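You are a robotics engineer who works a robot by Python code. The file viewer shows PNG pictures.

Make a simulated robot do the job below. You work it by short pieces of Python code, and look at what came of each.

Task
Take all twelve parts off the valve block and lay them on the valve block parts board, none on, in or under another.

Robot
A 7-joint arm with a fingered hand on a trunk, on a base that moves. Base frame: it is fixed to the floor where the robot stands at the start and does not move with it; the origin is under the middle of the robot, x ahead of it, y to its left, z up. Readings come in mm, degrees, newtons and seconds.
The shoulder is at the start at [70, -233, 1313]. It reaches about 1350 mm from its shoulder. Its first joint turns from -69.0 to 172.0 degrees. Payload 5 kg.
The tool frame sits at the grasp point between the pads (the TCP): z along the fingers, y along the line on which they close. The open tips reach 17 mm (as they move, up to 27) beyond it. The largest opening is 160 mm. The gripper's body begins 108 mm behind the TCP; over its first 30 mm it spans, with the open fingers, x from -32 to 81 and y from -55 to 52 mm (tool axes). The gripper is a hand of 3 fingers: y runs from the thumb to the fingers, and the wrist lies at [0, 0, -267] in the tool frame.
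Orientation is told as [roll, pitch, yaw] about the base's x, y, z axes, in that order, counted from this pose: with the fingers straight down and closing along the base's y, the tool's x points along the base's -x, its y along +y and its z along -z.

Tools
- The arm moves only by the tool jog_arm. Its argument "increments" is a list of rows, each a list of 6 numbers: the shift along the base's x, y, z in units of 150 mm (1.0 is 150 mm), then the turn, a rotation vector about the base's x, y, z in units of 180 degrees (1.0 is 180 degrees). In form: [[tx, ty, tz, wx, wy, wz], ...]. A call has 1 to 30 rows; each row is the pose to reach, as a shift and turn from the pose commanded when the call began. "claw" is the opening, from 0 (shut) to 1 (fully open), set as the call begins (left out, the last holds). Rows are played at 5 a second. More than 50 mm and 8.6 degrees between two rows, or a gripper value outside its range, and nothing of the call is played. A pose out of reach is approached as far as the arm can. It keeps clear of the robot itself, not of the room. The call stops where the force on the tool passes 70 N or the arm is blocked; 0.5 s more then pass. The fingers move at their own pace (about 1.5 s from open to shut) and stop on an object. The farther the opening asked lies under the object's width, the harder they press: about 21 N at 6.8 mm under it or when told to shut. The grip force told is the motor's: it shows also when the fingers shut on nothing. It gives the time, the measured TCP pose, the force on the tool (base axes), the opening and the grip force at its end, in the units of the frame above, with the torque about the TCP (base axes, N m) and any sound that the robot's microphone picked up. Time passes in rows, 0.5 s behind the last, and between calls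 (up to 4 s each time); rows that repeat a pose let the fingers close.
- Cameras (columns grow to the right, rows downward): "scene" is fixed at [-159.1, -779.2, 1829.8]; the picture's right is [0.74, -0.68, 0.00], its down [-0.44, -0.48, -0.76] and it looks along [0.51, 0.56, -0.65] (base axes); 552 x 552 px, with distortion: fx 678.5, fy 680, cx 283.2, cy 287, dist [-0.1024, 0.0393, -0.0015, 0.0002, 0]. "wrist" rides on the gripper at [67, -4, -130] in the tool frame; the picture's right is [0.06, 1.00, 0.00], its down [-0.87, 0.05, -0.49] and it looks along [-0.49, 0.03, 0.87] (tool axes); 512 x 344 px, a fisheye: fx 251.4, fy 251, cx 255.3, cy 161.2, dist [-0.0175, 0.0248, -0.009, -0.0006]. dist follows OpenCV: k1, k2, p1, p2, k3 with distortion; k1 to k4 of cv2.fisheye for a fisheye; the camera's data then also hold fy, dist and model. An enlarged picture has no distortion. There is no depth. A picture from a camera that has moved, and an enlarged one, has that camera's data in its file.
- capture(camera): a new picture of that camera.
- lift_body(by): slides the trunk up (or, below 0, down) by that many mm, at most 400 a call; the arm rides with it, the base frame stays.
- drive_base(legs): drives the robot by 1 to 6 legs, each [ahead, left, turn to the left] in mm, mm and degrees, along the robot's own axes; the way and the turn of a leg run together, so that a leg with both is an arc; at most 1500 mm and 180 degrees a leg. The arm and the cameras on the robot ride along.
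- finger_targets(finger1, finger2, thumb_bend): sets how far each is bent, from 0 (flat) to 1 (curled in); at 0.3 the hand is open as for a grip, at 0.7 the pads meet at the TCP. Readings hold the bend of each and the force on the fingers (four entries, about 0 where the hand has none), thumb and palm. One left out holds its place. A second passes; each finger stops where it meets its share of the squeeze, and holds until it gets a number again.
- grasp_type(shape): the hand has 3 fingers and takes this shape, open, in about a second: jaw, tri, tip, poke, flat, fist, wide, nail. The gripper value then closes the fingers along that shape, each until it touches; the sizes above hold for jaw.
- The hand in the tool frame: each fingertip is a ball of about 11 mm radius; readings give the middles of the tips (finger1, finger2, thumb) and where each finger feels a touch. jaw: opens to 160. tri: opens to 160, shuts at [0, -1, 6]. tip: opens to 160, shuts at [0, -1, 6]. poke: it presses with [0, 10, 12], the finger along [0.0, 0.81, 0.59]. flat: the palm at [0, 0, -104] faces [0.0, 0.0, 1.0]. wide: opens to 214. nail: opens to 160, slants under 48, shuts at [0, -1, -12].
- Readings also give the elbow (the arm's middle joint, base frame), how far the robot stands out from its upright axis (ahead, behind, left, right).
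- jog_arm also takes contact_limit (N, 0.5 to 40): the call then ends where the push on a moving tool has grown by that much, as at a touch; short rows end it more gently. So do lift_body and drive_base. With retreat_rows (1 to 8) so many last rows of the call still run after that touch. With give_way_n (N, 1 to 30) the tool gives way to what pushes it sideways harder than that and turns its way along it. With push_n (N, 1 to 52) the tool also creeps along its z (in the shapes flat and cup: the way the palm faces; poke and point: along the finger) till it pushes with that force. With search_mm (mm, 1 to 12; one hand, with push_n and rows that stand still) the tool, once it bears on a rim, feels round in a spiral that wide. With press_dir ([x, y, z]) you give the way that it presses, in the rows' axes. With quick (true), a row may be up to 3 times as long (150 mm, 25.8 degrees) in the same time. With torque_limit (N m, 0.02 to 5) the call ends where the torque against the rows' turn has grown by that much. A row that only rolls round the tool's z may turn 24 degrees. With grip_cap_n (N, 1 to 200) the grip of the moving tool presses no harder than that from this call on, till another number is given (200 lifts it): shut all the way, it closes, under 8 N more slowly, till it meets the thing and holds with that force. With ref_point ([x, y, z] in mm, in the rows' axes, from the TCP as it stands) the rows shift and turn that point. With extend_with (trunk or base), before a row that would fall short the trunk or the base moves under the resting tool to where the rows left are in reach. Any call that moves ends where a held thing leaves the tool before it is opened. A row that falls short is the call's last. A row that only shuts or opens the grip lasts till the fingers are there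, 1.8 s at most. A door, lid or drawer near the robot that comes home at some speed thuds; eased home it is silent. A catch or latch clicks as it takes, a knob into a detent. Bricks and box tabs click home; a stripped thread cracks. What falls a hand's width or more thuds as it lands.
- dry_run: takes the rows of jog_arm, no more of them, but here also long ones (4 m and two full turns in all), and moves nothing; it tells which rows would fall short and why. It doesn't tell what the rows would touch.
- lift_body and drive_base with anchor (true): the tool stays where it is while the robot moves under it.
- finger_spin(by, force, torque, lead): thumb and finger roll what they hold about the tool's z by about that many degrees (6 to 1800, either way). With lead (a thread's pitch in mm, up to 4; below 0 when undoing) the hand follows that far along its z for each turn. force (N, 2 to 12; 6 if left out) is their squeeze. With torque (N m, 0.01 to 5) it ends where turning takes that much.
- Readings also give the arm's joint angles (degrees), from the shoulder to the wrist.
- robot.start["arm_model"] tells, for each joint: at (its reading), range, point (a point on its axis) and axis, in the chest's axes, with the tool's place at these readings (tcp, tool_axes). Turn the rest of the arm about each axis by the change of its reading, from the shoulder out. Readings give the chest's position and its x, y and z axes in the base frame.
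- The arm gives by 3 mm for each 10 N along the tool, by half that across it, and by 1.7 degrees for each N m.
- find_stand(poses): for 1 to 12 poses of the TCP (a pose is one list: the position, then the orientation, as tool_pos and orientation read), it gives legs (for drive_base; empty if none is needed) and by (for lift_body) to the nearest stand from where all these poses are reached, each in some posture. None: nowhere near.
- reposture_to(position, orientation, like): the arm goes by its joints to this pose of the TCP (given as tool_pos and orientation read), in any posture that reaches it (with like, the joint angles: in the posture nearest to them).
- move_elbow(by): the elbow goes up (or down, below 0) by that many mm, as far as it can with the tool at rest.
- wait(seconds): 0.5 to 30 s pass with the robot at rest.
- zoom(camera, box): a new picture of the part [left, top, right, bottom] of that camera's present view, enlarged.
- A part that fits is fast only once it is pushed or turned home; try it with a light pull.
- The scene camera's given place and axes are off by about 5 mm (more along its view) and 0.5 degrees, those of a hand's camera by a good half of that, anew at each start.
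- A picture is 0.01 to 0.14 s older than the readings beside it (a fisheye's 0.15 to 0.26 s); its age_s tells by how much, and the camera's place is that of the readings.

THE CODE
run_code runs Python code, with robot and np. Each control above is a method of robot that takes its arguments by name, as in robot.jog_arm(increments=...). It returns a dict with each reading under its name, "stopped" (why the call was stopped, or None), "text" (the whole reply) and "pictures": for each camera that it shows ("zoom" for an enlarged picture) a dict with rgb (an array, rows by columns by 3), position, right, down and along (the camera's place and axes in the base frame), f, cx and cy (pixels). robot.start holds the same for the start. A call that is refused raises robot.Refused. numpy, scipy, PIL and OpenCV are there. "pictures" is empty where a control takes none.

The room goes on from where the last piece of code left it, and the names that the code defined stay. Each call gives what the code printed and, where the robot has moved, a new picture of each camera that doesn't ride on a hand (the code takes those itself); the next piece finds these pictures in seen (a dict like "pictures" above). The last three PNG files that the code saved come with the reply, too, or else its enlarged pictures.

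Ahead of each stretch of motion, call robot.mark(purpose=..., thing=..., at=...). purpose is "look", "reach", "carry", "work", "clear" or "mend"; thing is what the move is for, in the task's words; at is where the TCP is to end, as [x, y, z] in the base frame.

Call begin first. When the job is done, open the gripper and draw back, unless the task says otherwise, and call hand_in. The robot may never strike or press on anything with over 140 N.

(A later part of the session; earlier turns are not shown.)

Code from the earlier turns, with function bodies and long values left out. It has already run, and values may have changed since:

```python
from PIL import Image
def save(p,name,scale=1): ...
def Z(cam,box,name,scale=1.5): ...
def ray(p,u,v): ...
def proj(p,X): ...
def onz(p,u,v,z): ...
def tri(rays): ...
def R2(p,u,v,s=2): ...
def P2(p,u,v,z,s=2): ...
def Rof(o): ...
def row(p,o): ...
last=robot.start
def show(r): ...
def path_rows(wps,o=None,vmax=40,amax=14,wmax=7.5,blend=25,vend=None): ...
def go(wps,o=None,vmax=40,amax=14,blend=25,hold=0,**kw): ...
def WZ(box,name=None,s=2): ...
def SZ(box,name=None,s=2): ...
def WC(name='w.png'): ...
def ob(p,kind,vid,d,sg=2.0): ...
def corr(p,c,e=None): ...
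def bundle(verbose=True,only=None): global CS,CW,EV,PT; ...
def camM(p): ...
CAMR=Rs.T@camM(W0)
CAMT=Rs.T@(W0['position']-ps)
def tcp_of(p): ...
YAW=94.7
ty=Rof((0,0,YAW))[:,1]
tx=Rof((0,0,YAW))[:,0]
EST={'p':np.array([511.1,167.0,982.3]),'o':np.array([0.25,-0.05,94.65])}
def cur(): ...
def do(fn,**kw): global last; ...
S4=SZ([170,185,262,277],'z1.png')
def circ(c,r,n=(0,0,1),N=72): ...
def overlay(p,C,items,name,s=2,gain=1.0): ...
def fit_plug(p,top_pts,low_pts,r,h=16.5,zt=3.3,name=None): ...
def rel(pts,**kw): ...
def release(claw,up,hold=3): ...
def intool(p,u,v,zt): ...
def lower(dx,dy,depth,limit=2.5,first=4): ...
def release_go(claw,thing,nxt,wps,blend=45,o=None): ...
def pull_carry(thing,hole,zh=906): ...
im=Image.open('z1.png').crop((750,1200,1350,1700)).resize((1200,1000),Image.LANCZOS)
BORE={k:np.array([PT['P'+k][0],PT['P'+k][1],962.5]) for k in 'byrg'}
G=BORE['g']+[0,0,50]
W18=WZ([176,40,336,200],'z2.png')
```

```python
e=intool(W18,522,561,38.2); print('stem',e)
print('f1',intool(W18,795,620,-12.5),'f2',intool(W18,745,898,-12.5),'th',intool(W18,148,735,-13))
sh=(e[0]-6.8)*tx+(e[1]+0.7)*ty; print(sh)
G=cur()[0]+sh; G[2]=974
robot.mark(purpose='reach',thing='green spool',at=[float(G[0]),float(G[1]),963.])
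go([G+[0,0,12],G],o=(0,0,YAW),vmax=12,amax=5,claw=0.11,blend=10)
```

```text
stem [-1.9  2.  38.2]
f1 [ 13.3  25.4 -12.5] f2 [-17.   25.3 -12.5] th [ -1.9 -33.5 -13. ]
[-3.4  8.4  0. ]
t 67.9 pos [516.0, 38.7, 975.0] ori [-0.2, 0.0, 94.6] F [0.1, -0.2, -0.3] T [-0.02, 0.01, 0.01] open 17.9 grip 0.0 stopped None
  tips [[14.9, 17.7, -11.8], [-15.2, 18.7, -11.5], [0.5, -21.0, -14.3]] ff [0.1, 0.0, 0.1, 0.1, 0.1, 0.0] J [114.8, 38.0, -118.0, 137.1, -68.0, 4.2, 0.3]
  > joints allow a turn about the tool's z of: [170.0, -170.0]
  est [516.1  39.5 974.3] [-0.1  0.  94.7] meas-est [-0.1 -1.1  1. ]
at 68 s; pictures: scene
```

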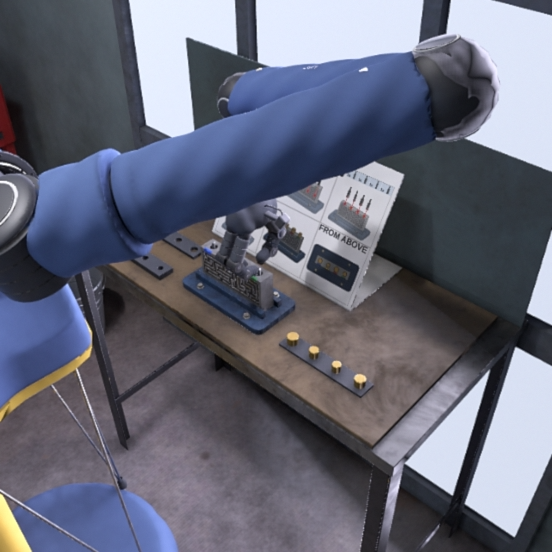

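```python
W19=WZ([196,80,316,200],'z2.png'); print(tcp_of(W19))
S19=SZ([212,215,304,307],'z1.png')
print(robot.dry_run(increments=[[0,0,0,0,0,0]])['text'])
```

```text
(array([515.5,  39.1, 975.5]), array([-0.2, -0. , 94.7]))
every row is in reach
fingertips at the last pose, as now bent (base frame): [[498.0, 23.0, 987.0], [495.0, 53.0, 987.0], [536.0, 42.0, 989.0]]
at 68 s; pictures: scene, z2.png, z1.png
```

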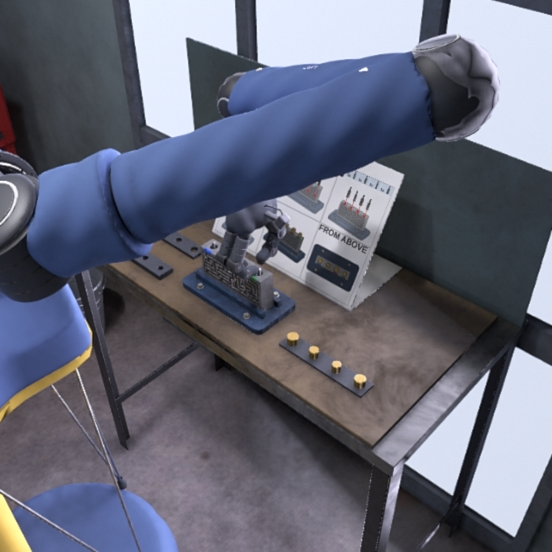

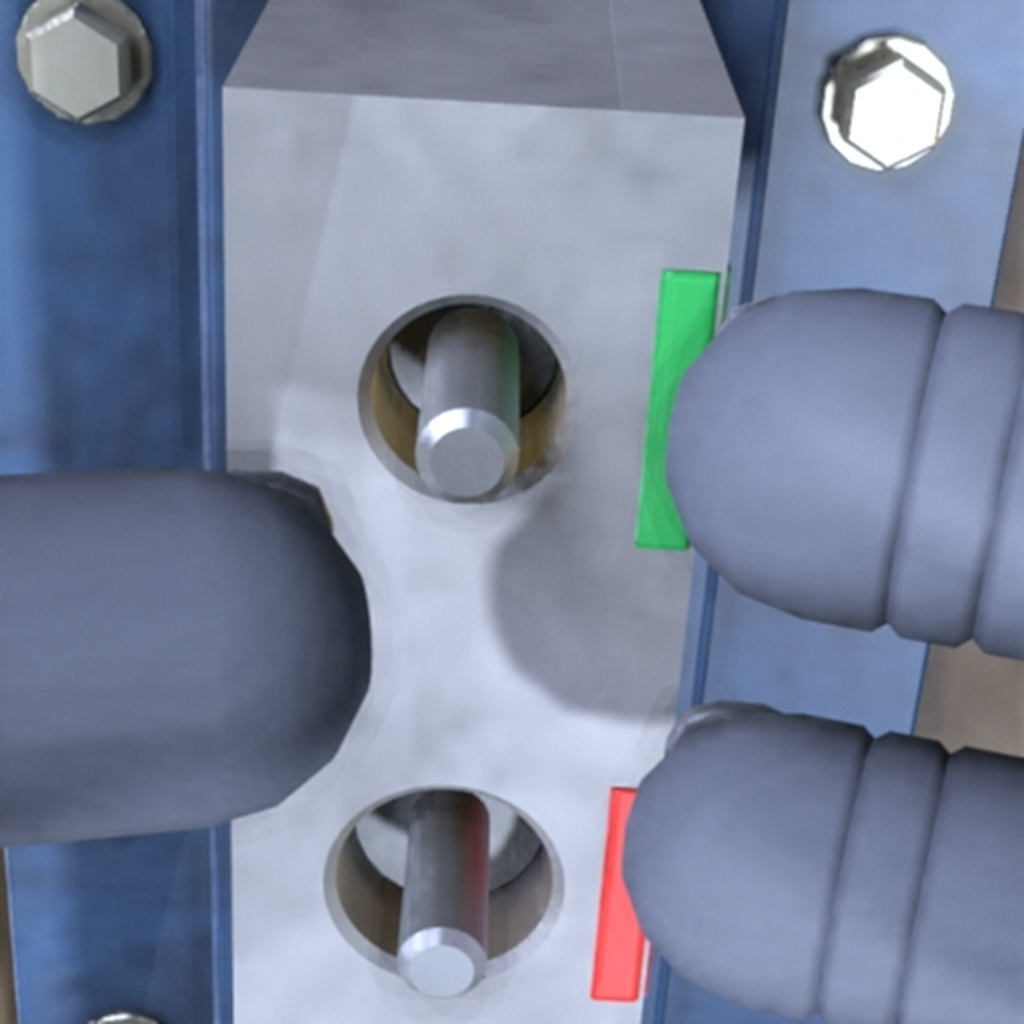

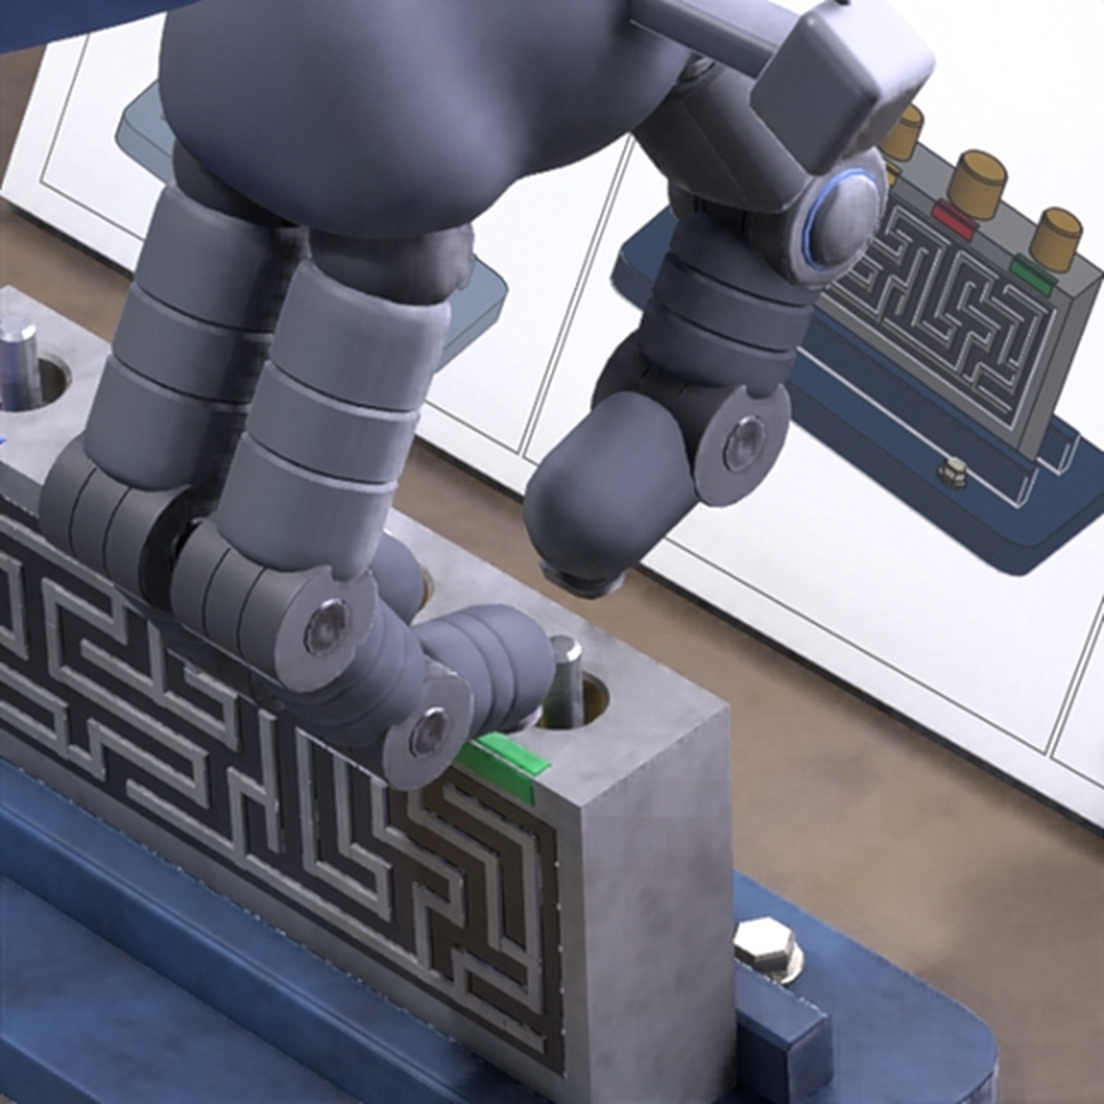

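```python
e=intool(W19,468,455,1.3); print('stem',e)
f1=intool(W19,830,452,-11.8); th=intool(W19,194,648,-14.3)
print('f1',f1,'f2',intool(W19,772,858,-11.8),'th',th)
for nm,X,rp in (('f1',f1,160),('th',th,178)):
    print(nm,'radius',rp/2/W19['f']*((X-CAMT)@CAMR[:,2]))
print('red stem',intool(W19,443,962,1.3))
```

```text
stem [ 6.1 -2.9  1.3]
f1 [ 13.3  20.  -11.8] f2 [-17.8  20.2 -11.8] th [ -2.  -20.2 -14.3]
f1 radius 10.255645735986736
th radius 11.768014567651397
red stem [-38.5  -2.6   1.3]
at 68 s; pictures: none, as the robot has not moved
```

```python
sh=(e[0]-6.1)*tx+(e[1]-0.3)*ty
lower(sh[0],sh[1],15,limit=2.0,first=3)
W20=WZ([196,80,316,200],'z1.png'); print(tcp_of(W20))
```

```text
t 69.8 pos [516.6, 39.5, 959.3] ori [-0.1, 0.0, 94.7] F [-0.6, 0.6, 1.8] T [-0.02, 0.01, 0.0] open 17.8 grip 0.0 stopped stopped in row 6: the force on the tool changed by as much as was asked; the commanded pose now lies on the row's line, as far along as the tool got
  tips [[14.9, 17.7, -11.8], [-15.2, 18.7, -11.5], [0.1, -18.9, -14.2]] ff [1.1, 1.1, 0.0, 0.1, 0.0, 0.0] J [113.2, 37.8, -118.5, 136.4, -67.8, 2.7, -0.4]
  > touch: [[15.2, 15.8, -0.7], [-15.2, 15.4, -0.9], -]
  > joints allow a turn about the tool's z of: [170.0, -170.0]
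  > stopped in row 6: the force on the tool changed by as much as was asked; the commanded pose now lies on the row's line, as far along as the tool got
  est [516.6  39.5 959.3] [-0.1  0.  94.7] meas-est [-2.6 -0.2  2. ]
(array([519.1,  40. , 961.4]), array([-0.2,  0. , 94.6]))
at 70 s; pictures: scene, z1.png
```

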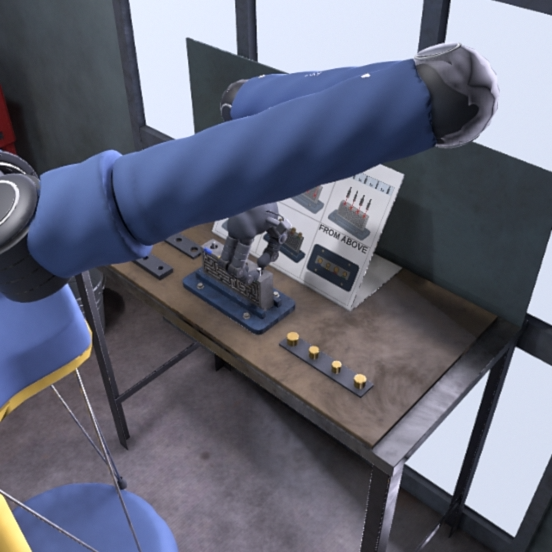

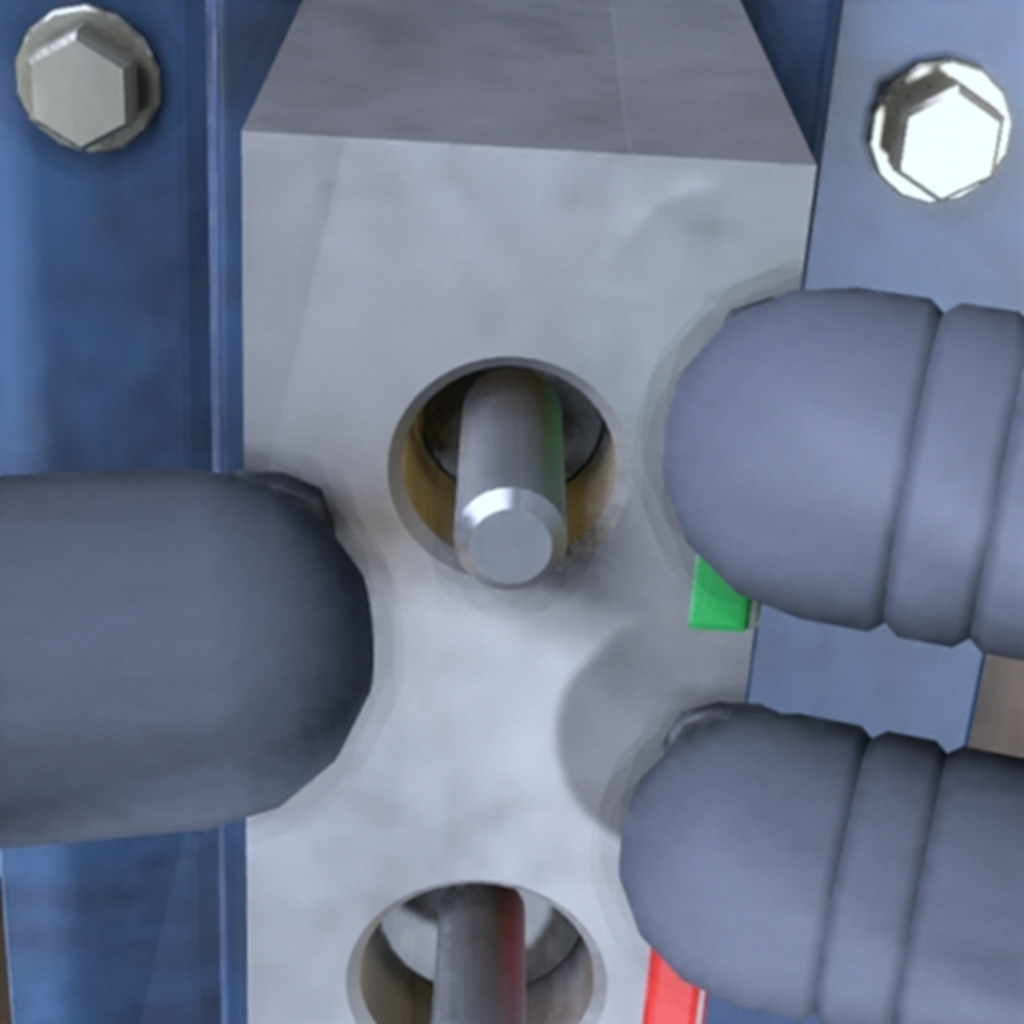

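```python
EST['p']=np.array([518.5,39.7,960.5])
do(robot.jog_arm,increments=[[0]*6]*8,claw=0.0,grip_cap_n=9,push_n=1.5)
W21=WZ([196,80,316,200],'z2.png'); print(tcp_of(W21))
S21=SZ([212,215,304,307],'z1.png')
```

```text
t 72.0 pos [517.0, 39.3, 959.2] ori [-0.1, 0.1, 94.7] F [-0.5, 1.2, 4.1] T [-0.06, 0.05, 0.01] open 0.0 grip 9.0 stopped None
  tips [[15.4, 10.0, -11.8], [-14.9, 5.1, -14.6], [0.5, -12.6, -14.7]] ff [8.4, 0.0, 0.0, 0.0, 5.9, 0.0] J [113.2, 37.8, -118.5, 136.3, -67.8, 2.6, -0.4]
  > mean force: [-0.34, -0.15, 1.35]
  > touch: [[9.8, 5.3, -2.9], -, [6.5, -4.0, -6.4]]
  > joints allow a turn about the tool's z of: [170.0, -170.0]
  est [517.   39.3 959.2] [-0.1  0.1 94.7] meas-est [-1.5 -0.4 -1.3]
(array([519.5,  39.9, 961.2]), array([-0.3,  0.1, 94.6]))
at 72 s; pictures: scene, z2.png, z1.png
```

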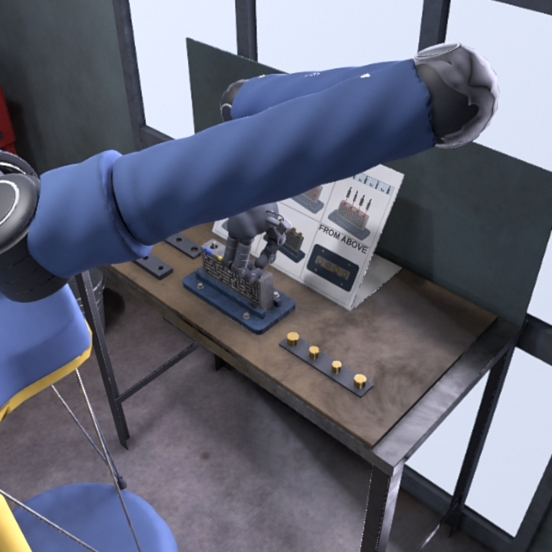

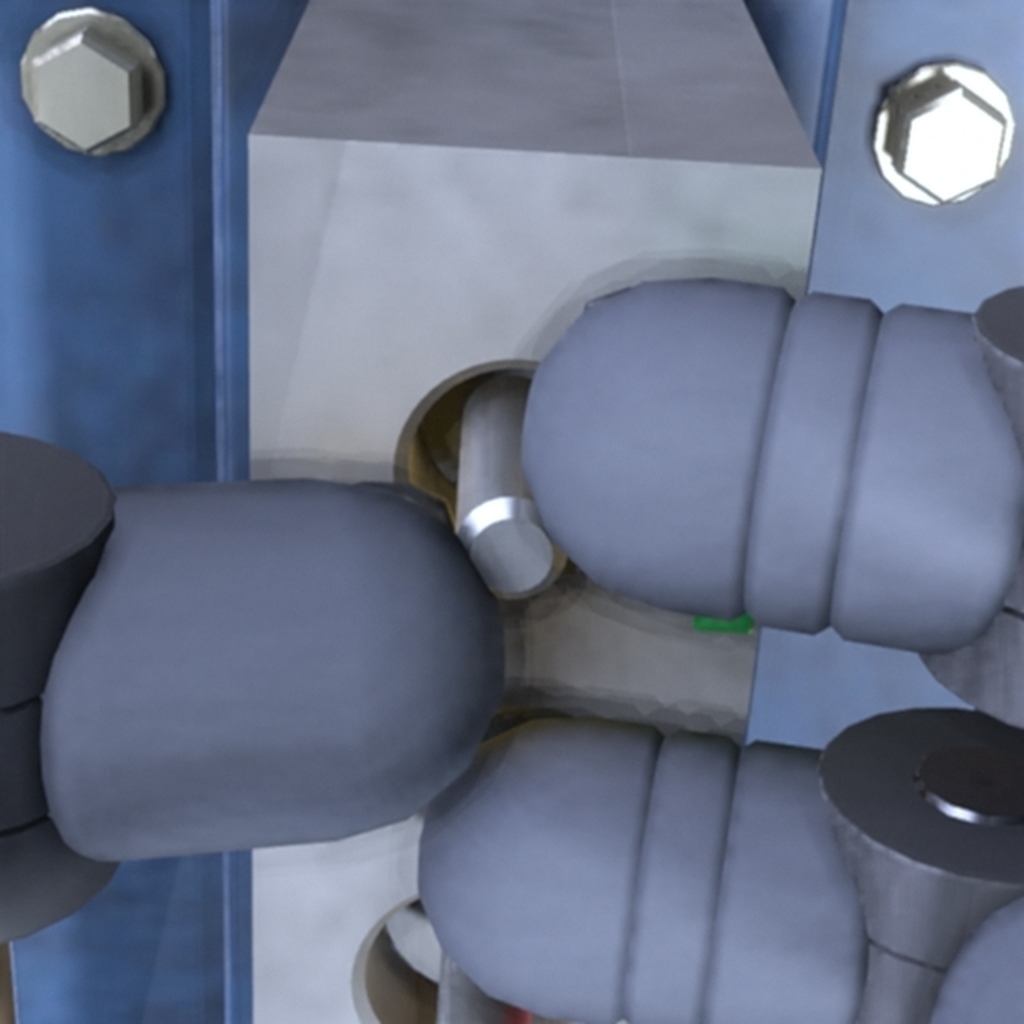

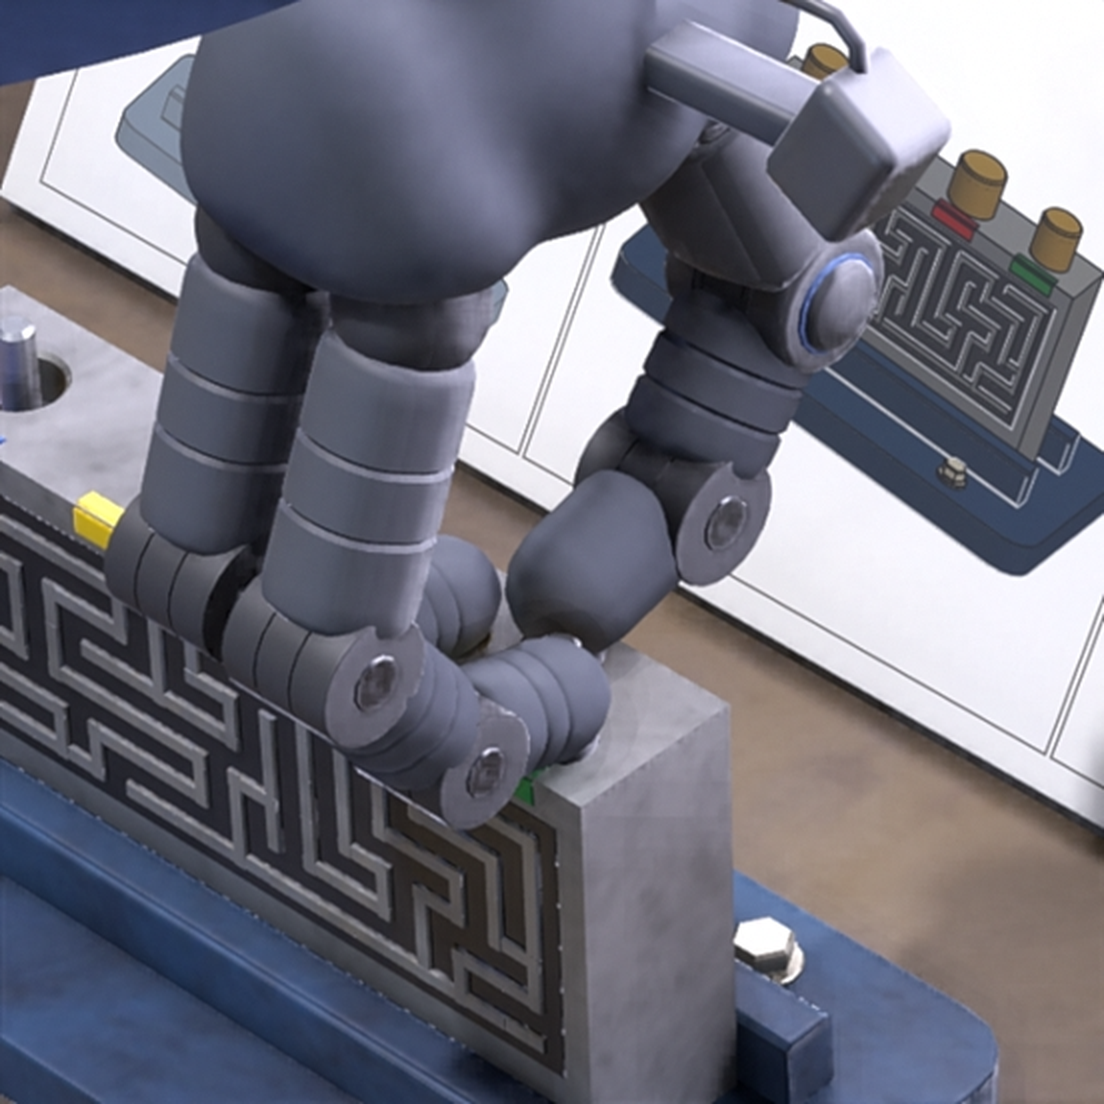

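```python
EST['p']=np.array([518.3,39.7,960.2]); EST['o']=np.array([-0.15,0.05,94.7])
robot.mark(purpose='carry',thing='green spool',at=[434,340,925])
rel([(0,0,z) for z in (3,7,12,17,22,27,32,37,42,47,52,57,62,67,72)],contact_limit=10)
W22=WZ([196,70,316,190],'z2.png'); print(tcp_of(W22))
S22=SZ([212,195,304,287],'z1.png')
```

```text
t 75.5 pos [518.3, 40.2, 1030.4] ori [-0.3, 0.0, 94.6] F [0.6, 0.7, 0.3] T [-0.01, 0.02, -0.01] open 0.0 grip 4.3 stopped None
  tips [[15.1, 9.8, -11.0], [-14.7, 6.7, -13.1], [-0.3, -12.1, -13.0]] ff [3.1, 0.0, 0.0, 0.0, 3.1, 0.0] J [119.5, 39.0, -114.7, 137.3, -70.1, 11.1, 0.4]
  > touch: [[9.2, 2.1, -5.8], -, [5.7, -4.0, -6.6]]
  > joints allow a turn about the tool's z of: [170.0, -170.0]
  est [ 518.3   39.9 1031.7] [-0.2  0.  94.7] meas-est [ 0.   0.5 -1.8]
(array([ 520.1,   40.8, 1031.5]), array([-0.2, -0. , 94.7]))
at 75 s; pictures: scene, z2.png, z1.png
```

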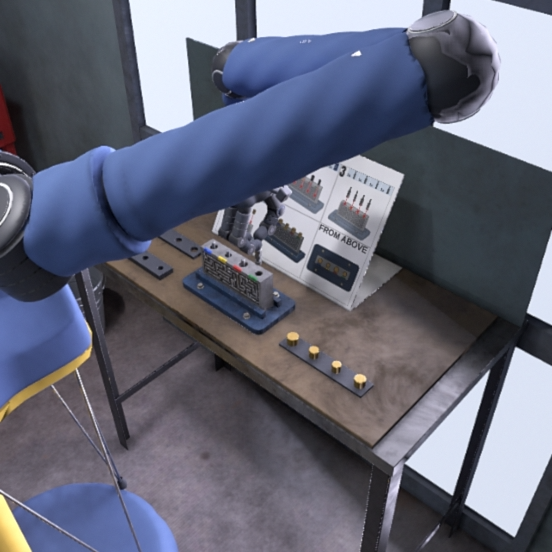

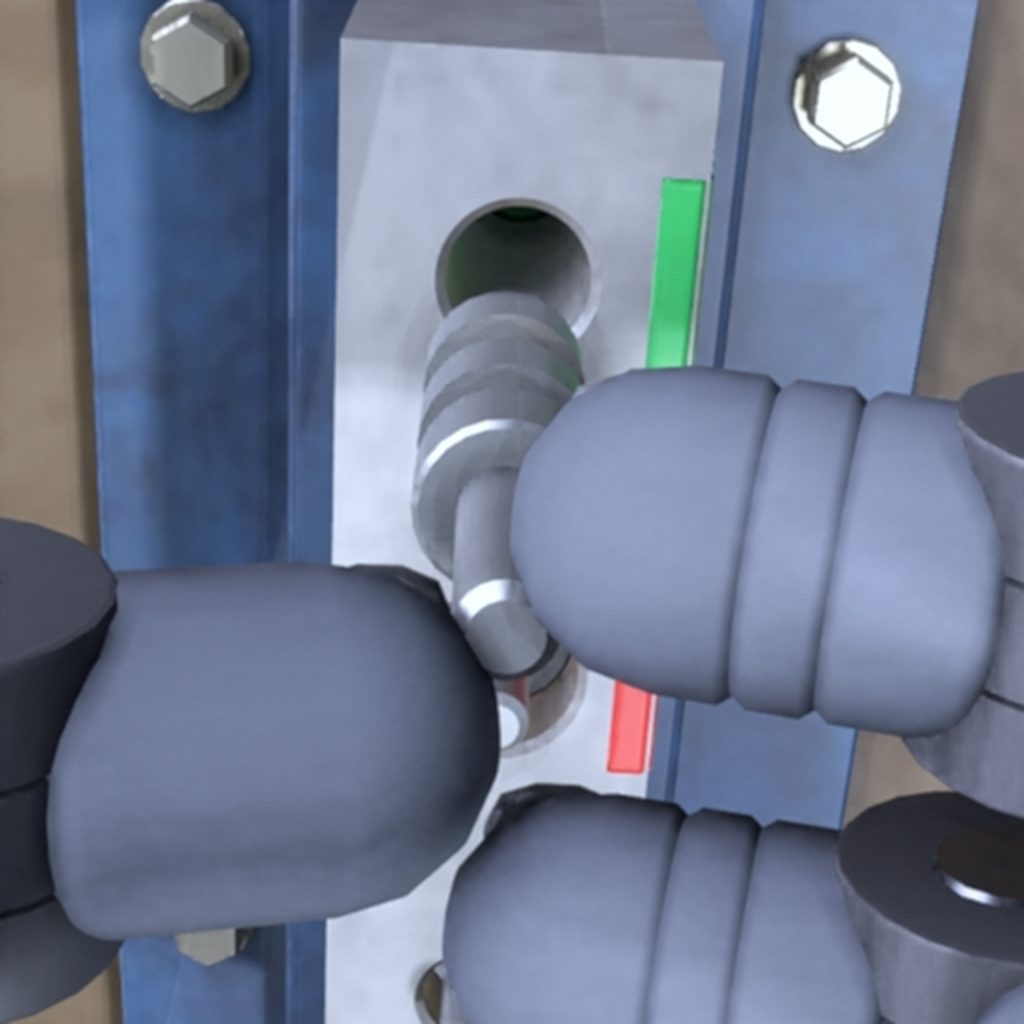

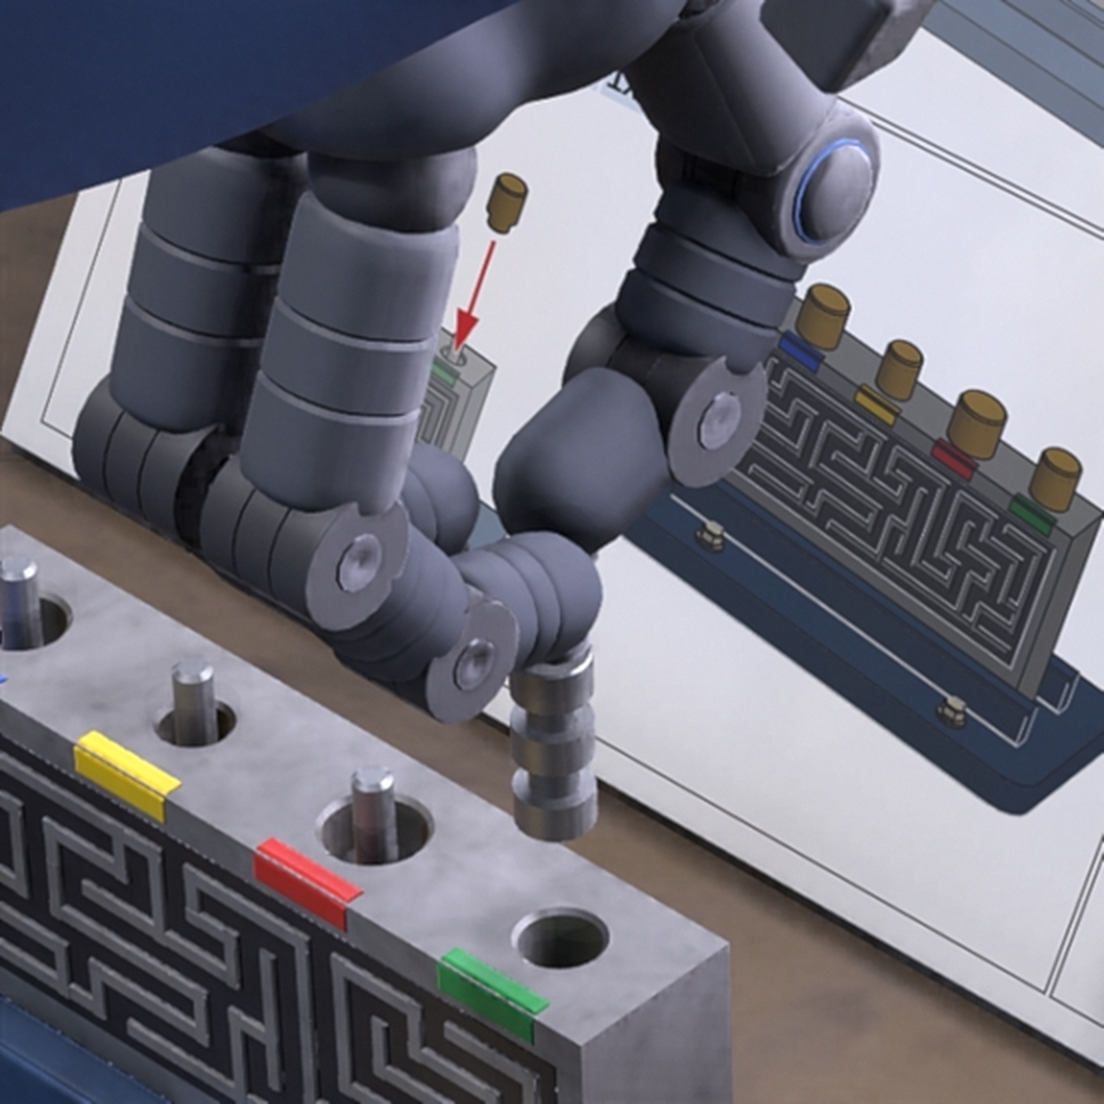

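```python
W23=WZ([232,82,282,132]); overlay(W23,CW,[],'z2.png',gain=2.2)
q=corr(S22,CS)
print('foot scene',tri([R2(q,555,817),R2(corr(W22,CW),507,364)]))
print('top',intool(W22,502,629,-11))
for z in (985,988,991): print(z,proj(q,[519,32,z])*2)
print('dia',(598-514)/2/S22['f']*((BORE['g']+[0,0,30]-S22['position'])@S22['along']))
for k,(a,b) in dict(g=(511,610),r=(315,435),y=(153,238)).items(): print(k,(b-a)/2/S22['f']*((BORE[k]-S22['position'])@S22['along']))
```

```text
foot scene (array([521.1,  35.6, 985.5]), [0.3471072016542552, 0.3471072016542703])
top [  5.4  -0.4 -11. ]
985 [557.5 833.8]
988 [556.9 819.6]
991 [556.4 805.4]
dia 13.930147444829847
g 16.655821037406085
r 20.5260105193972
y 14.77807387498846
at 75 s; pictures: z2.png
```

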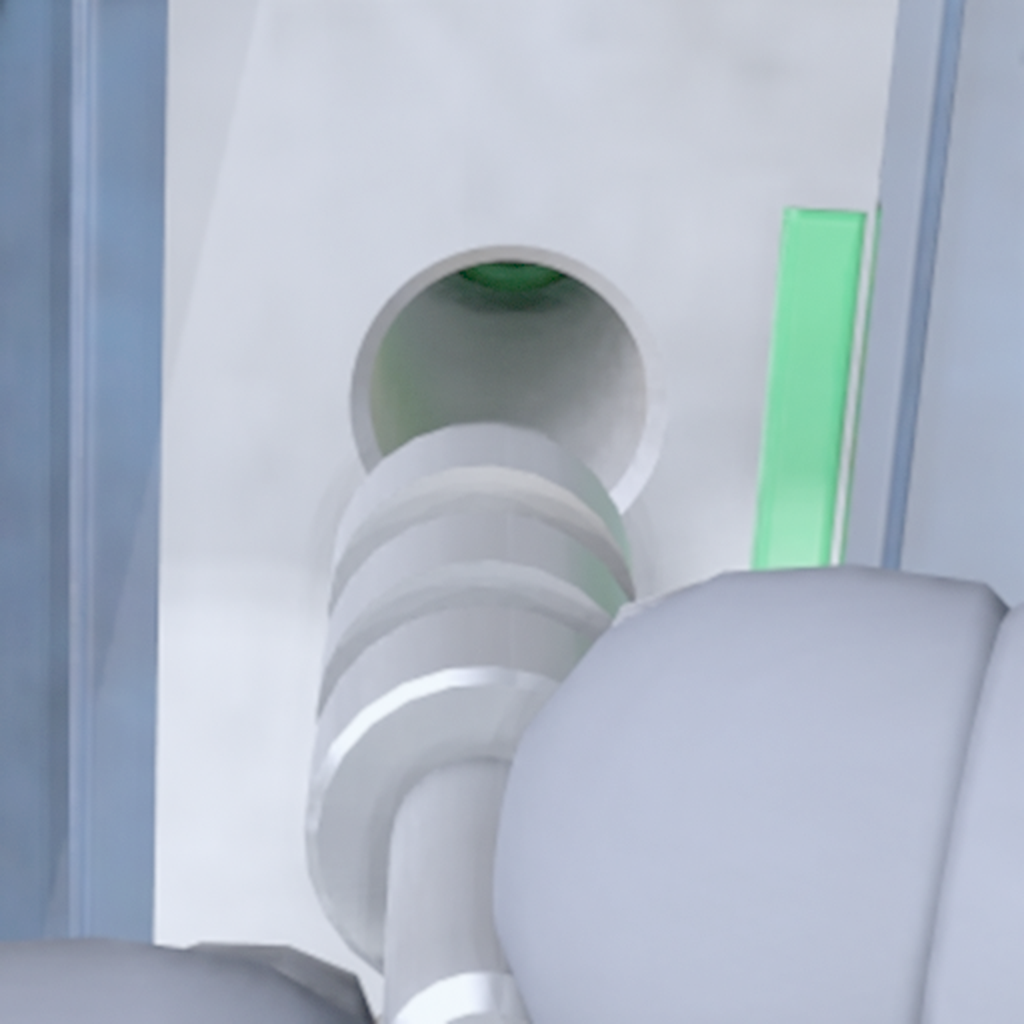

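```python
def carry_spool(hole,zh=932):
    T=PT[hole]-5.5*tx+0.6*ty+[-0.8,0,0]; T[2]=zh
    p=cur()[0]
    return go([(T[0]+15,max(250,T[1]-70),p[2]+4),T+[0,0,45],T],o=(0,0,YAW),vmax=32,amax=7,blend=60)
carry_spool('F1')
W24=WZ([206,70,306,170]); print(tcp_of(W24))
overlay(W24,CW,[(circ(PT['F1'],8),'red')],'z2.png',gain=1.5)
S24=SZ([98,195,190,287]); overlay(S24,CS,[(circ(PT['F1'],8),'red')],'z1.png',gain=1.5)
```

```text
t 79.1 pos [432.0, 340.1, 932.1] ori [0.3, 0.1, 94.6] F [-0.6, 0.0, -0.2] T [-0.03, -0.02, 0.02] open 0.0 grip 9.5 stopped None
  tips [[16.3, 4.2, -12.9], [-15.0, 3.9, -13.3], [0.5, -8.0, -15.6]] ff [0.0, 0.1, 0.0, 0.0, 0.1, 0.1] J [108.2, 0.6, -109.6, 127.5, -64.0, 3.3, 29.6]
  > joints allow a turn about the tool's z of: [140.0, -200.0]
  est [432.1 338.6 932. ] [ 0.1  0.  94.7] meas-est [-0.1  2.2  0.1]
(array([433.5, 338.6, 933.4]), array([ 0.2,  0.1, 94.5]))
at 80 s; pictures: scene, z2.png, z1.png
```

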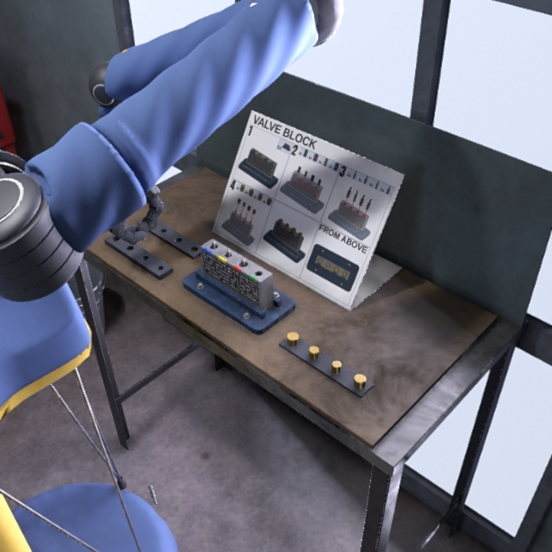

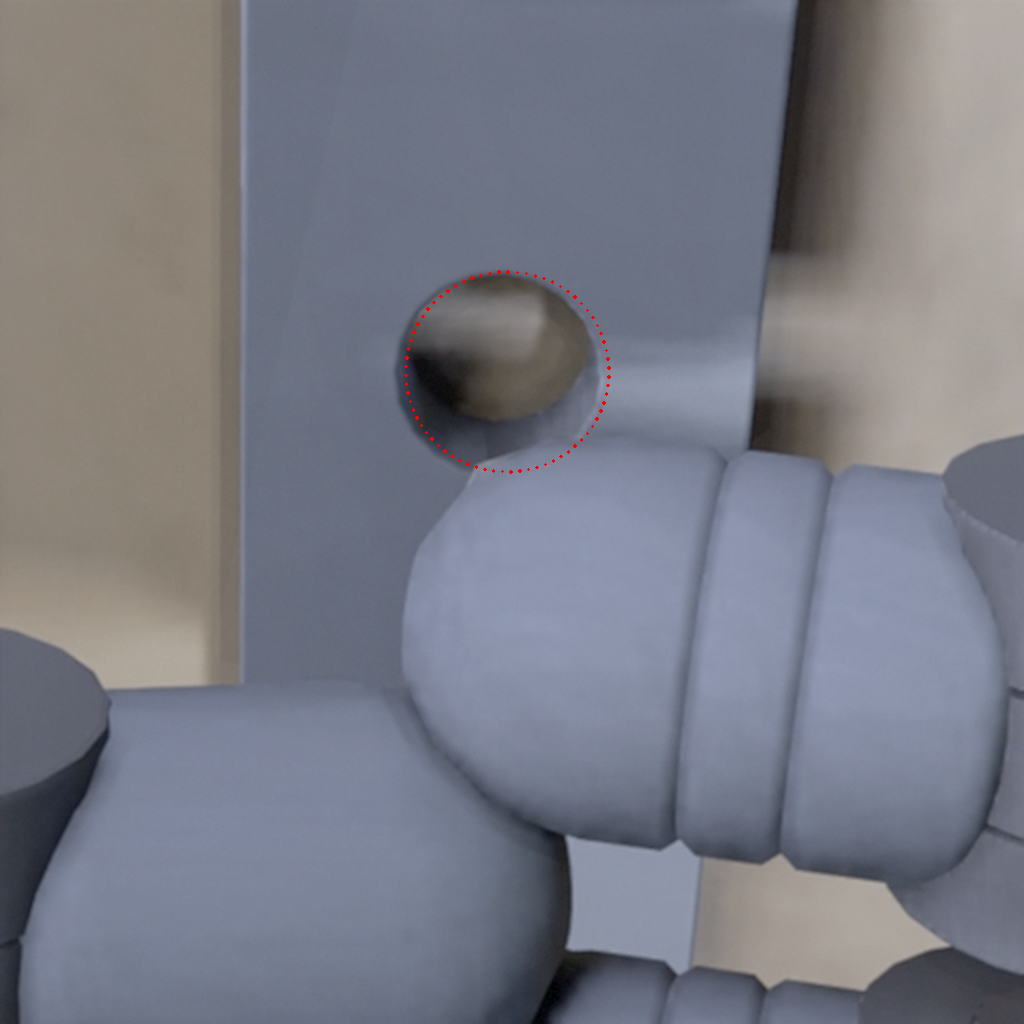

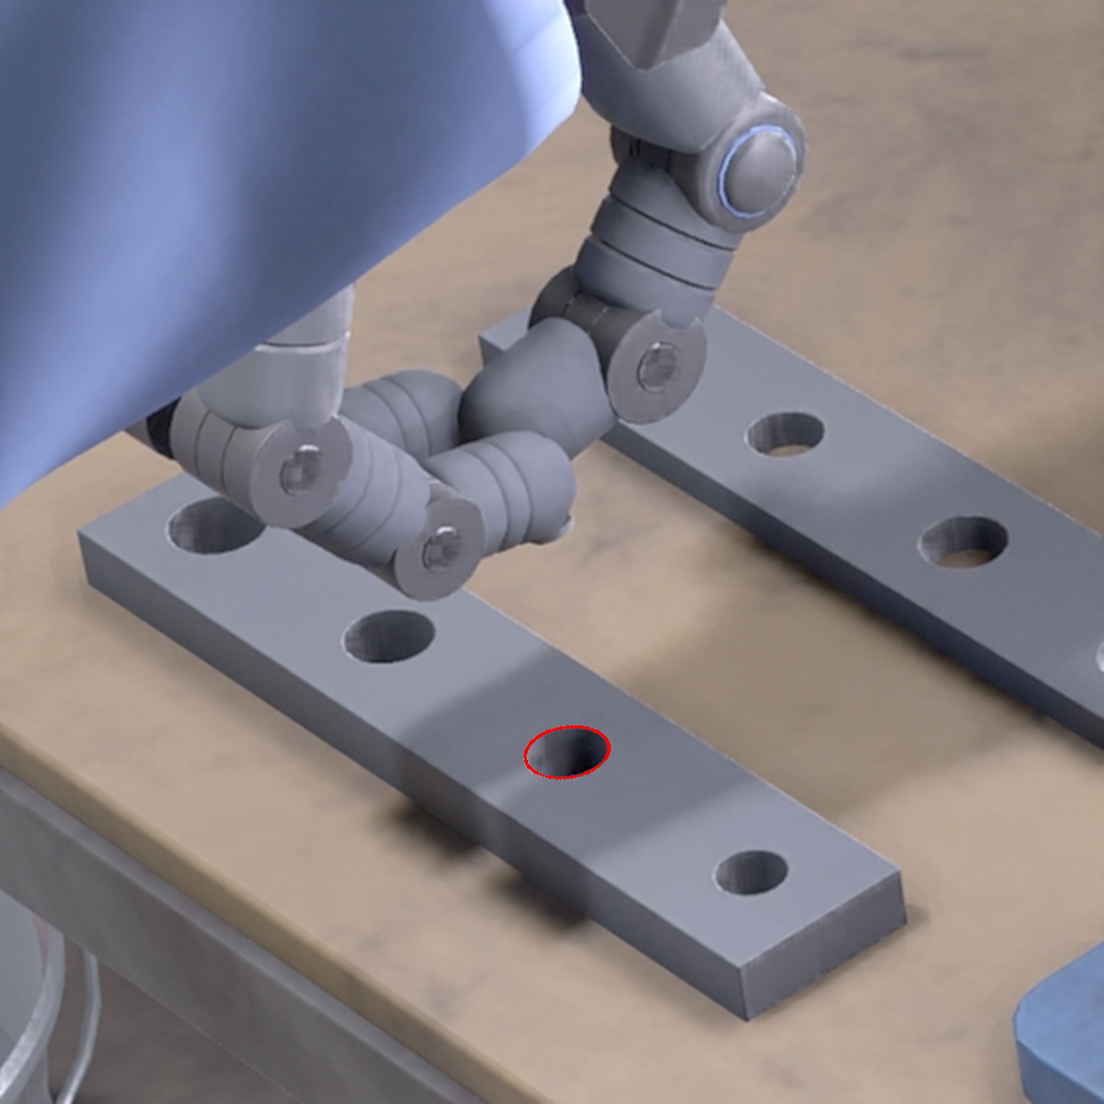

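```python
print(last['text'])
S25=SZ([107,447,199,539],'z1.png')
S26=SZ([0,300,252,552],'z3.png')
W25=WC()
```

```text
time_s: 79.1
tool_pos: [432.0, 340.1, 932.1]
orientation: [0.3, 0.1, 94.6]
wrist_force: [-0.6, 0.0, -0.2]
wrist_torque: [-0.03, -0.02, 0.02]
opening: 0.0
grip_force: 9.5
shape: nail
bend: [0.77, 0.77, 0.85]
finger forces: [0.0, 0.1, 0.0, 0.0, 0.1, 0.1]
fingertips: [[16.3, 4.2, -12.9], [-15.0, 3.9, -13.3], [0.5, -8.0, -15.6]]
joint angles: [108.2, 0.6, -109.6, 127.5, -64.0, 3.3, 29.6]
elbow: [596.9, -2.9, 1482.0]
joints allow a turn about the tool's z of: [140.0, -200.0]
trunk travel left (down, up): [-708.0, 232.0]
robot x, y, heading: [-13.6, 201.4, -0.3]
stands out: [710.0, 280.0, 280.0, 313.0]
chest position: [-4.6, 203.1, 1316.3]
chest axes: [[1.0, -0.0049, -0.0043], [0.0049, 1.0, 0.0013], [0.0043, -0.0013, 1.0]]
at 83 s; pictures: z1.png, z3.png, w.png
```

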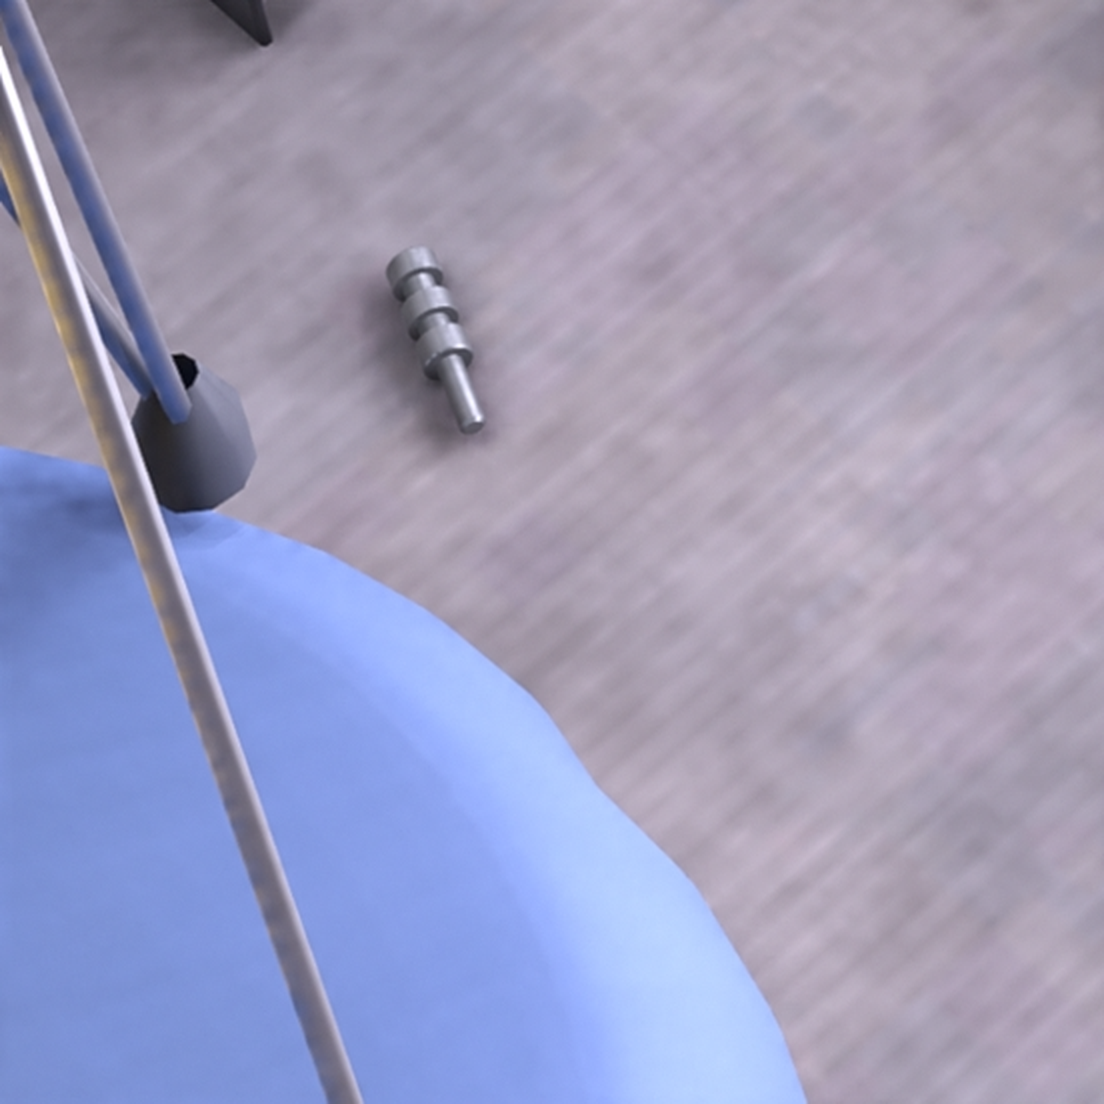

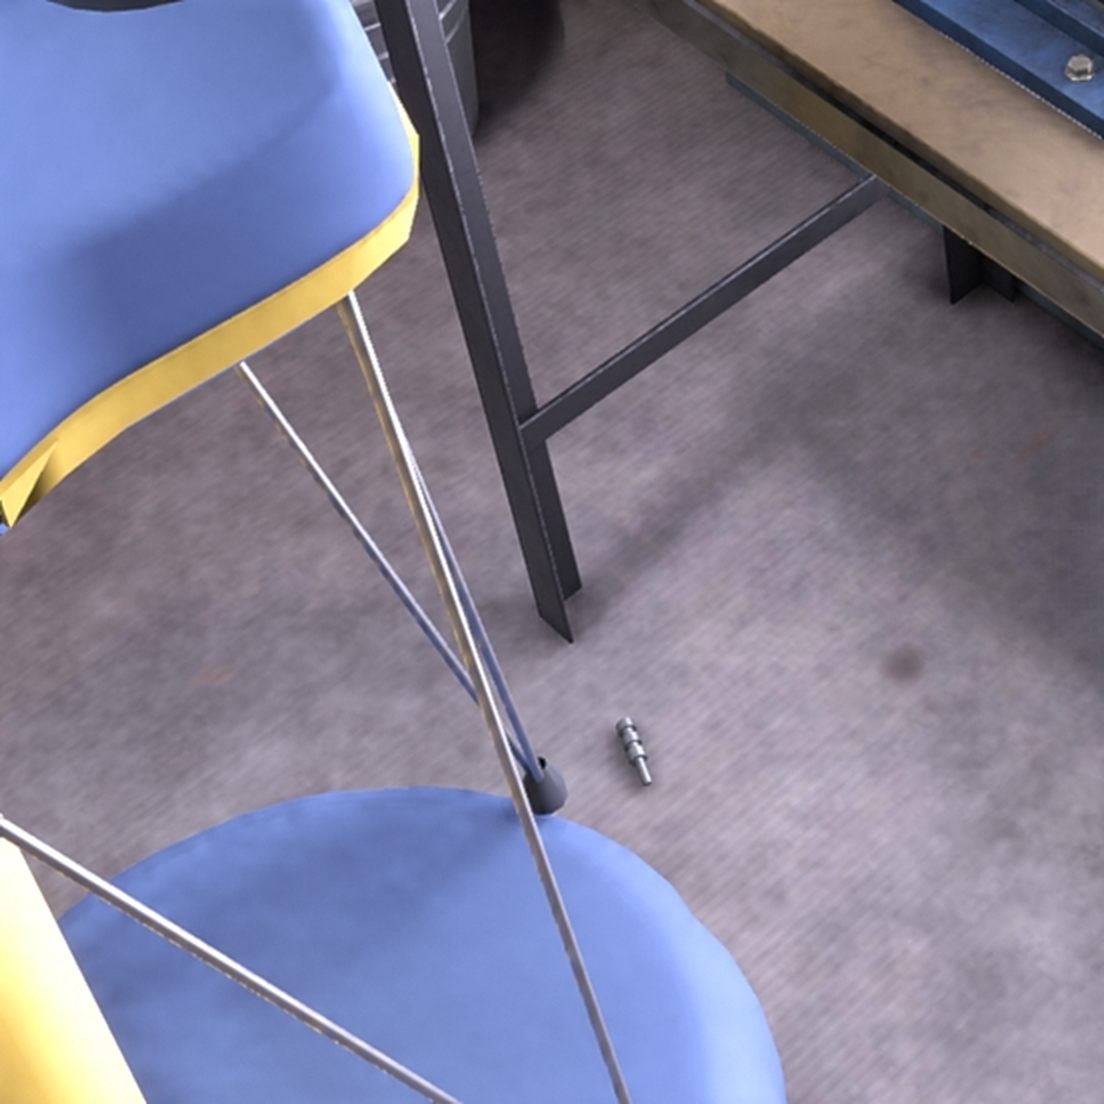

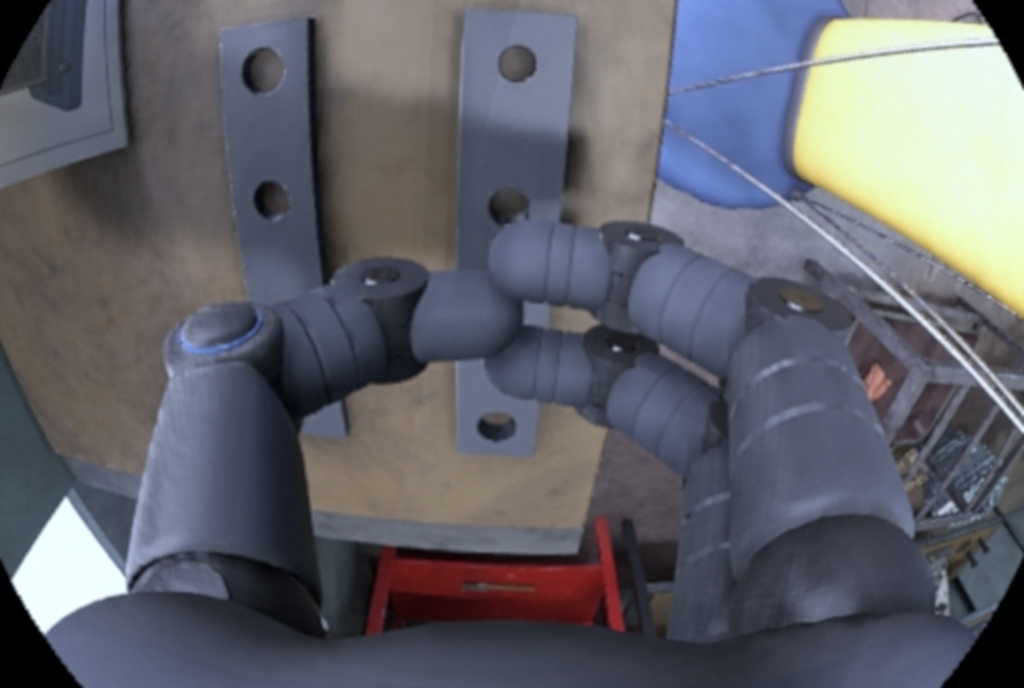

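```python
S27=SZ([107,447,199,539]); q=corr(S27,CS)
print(P2(corr(S25,CS),412,262,7),P2(corr(S25,CS),472,424,7), np.abs(S27['rgb'].astype(int)-S25['rgb']).mean())
for k in BORE: BORE[k][2]=961.3
G=BORE['b']-7.0*tx+0.3*ty+[0.7,0.7,0]; G[2]=992
robot.mark(purpose='reach',thing='blue spool',at=[float(G[0]),float(G[1]),978.])
do(robot.grasp_type,shape='tip')
go([(445,320,1025),G+[-5,15,35],G],o=(0,0,YAW),claw=0.11,blend=50,hold=1)
```

```text
[347.9 451.2   7. ] [331.1 397.3   7. ] 0.8214846758384093
t 85.9 pos [432.0, 340.0, 932.3] ori [0.3, 0.1, 94.6] F [-0.7, -0.1, 1.0] T [-0.01, 0.0, -0.05] open 160.0 grip 0.0 stopped None
  tips [[14.6, 85.8, 8.1], [-14.8, 87.2, 8.4], [0.2, -89.5, 5.8]] ff [0.0, 0.0, 0.0, 0.1, 0.0, 0.0] J [108.2, 0.6, -109.6, 127.5, -64.0, 3.3, 29.6]
  est [432.1 339.  932.1] [ 0.2  0.1 94.6] meas-est [-0.1  1.4  0.3]
t 88.4 pos [505.8, 169.0, 990.8] ori [0.3, 0.1, 94.5] F [0.1, 0.4, 0.1] T [-0.02, -0.01, 0.02] open 23.5 grip 2.8 stopped None
  tips [[15.2, 19.2, 5.6], [-15.2, 19.4, 6.8], [-0.3, -26.2, 4.3]] ff [0.0, 0.0, 0.1, 0.0, 0.0, 0.0] J [113.8, 22.9, -112.1, 133.4, -66.5, 7.8, 13.0]
  > joints allow a turn about the tool's z of: [160.0, -180.0]
  est [507.5 170.8 991.6] [ 0.1  0.  94.6] meas-est [-2.4 -2.5 -1.2]
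at 88 s; pictures: scene, 180_zoom.png
```

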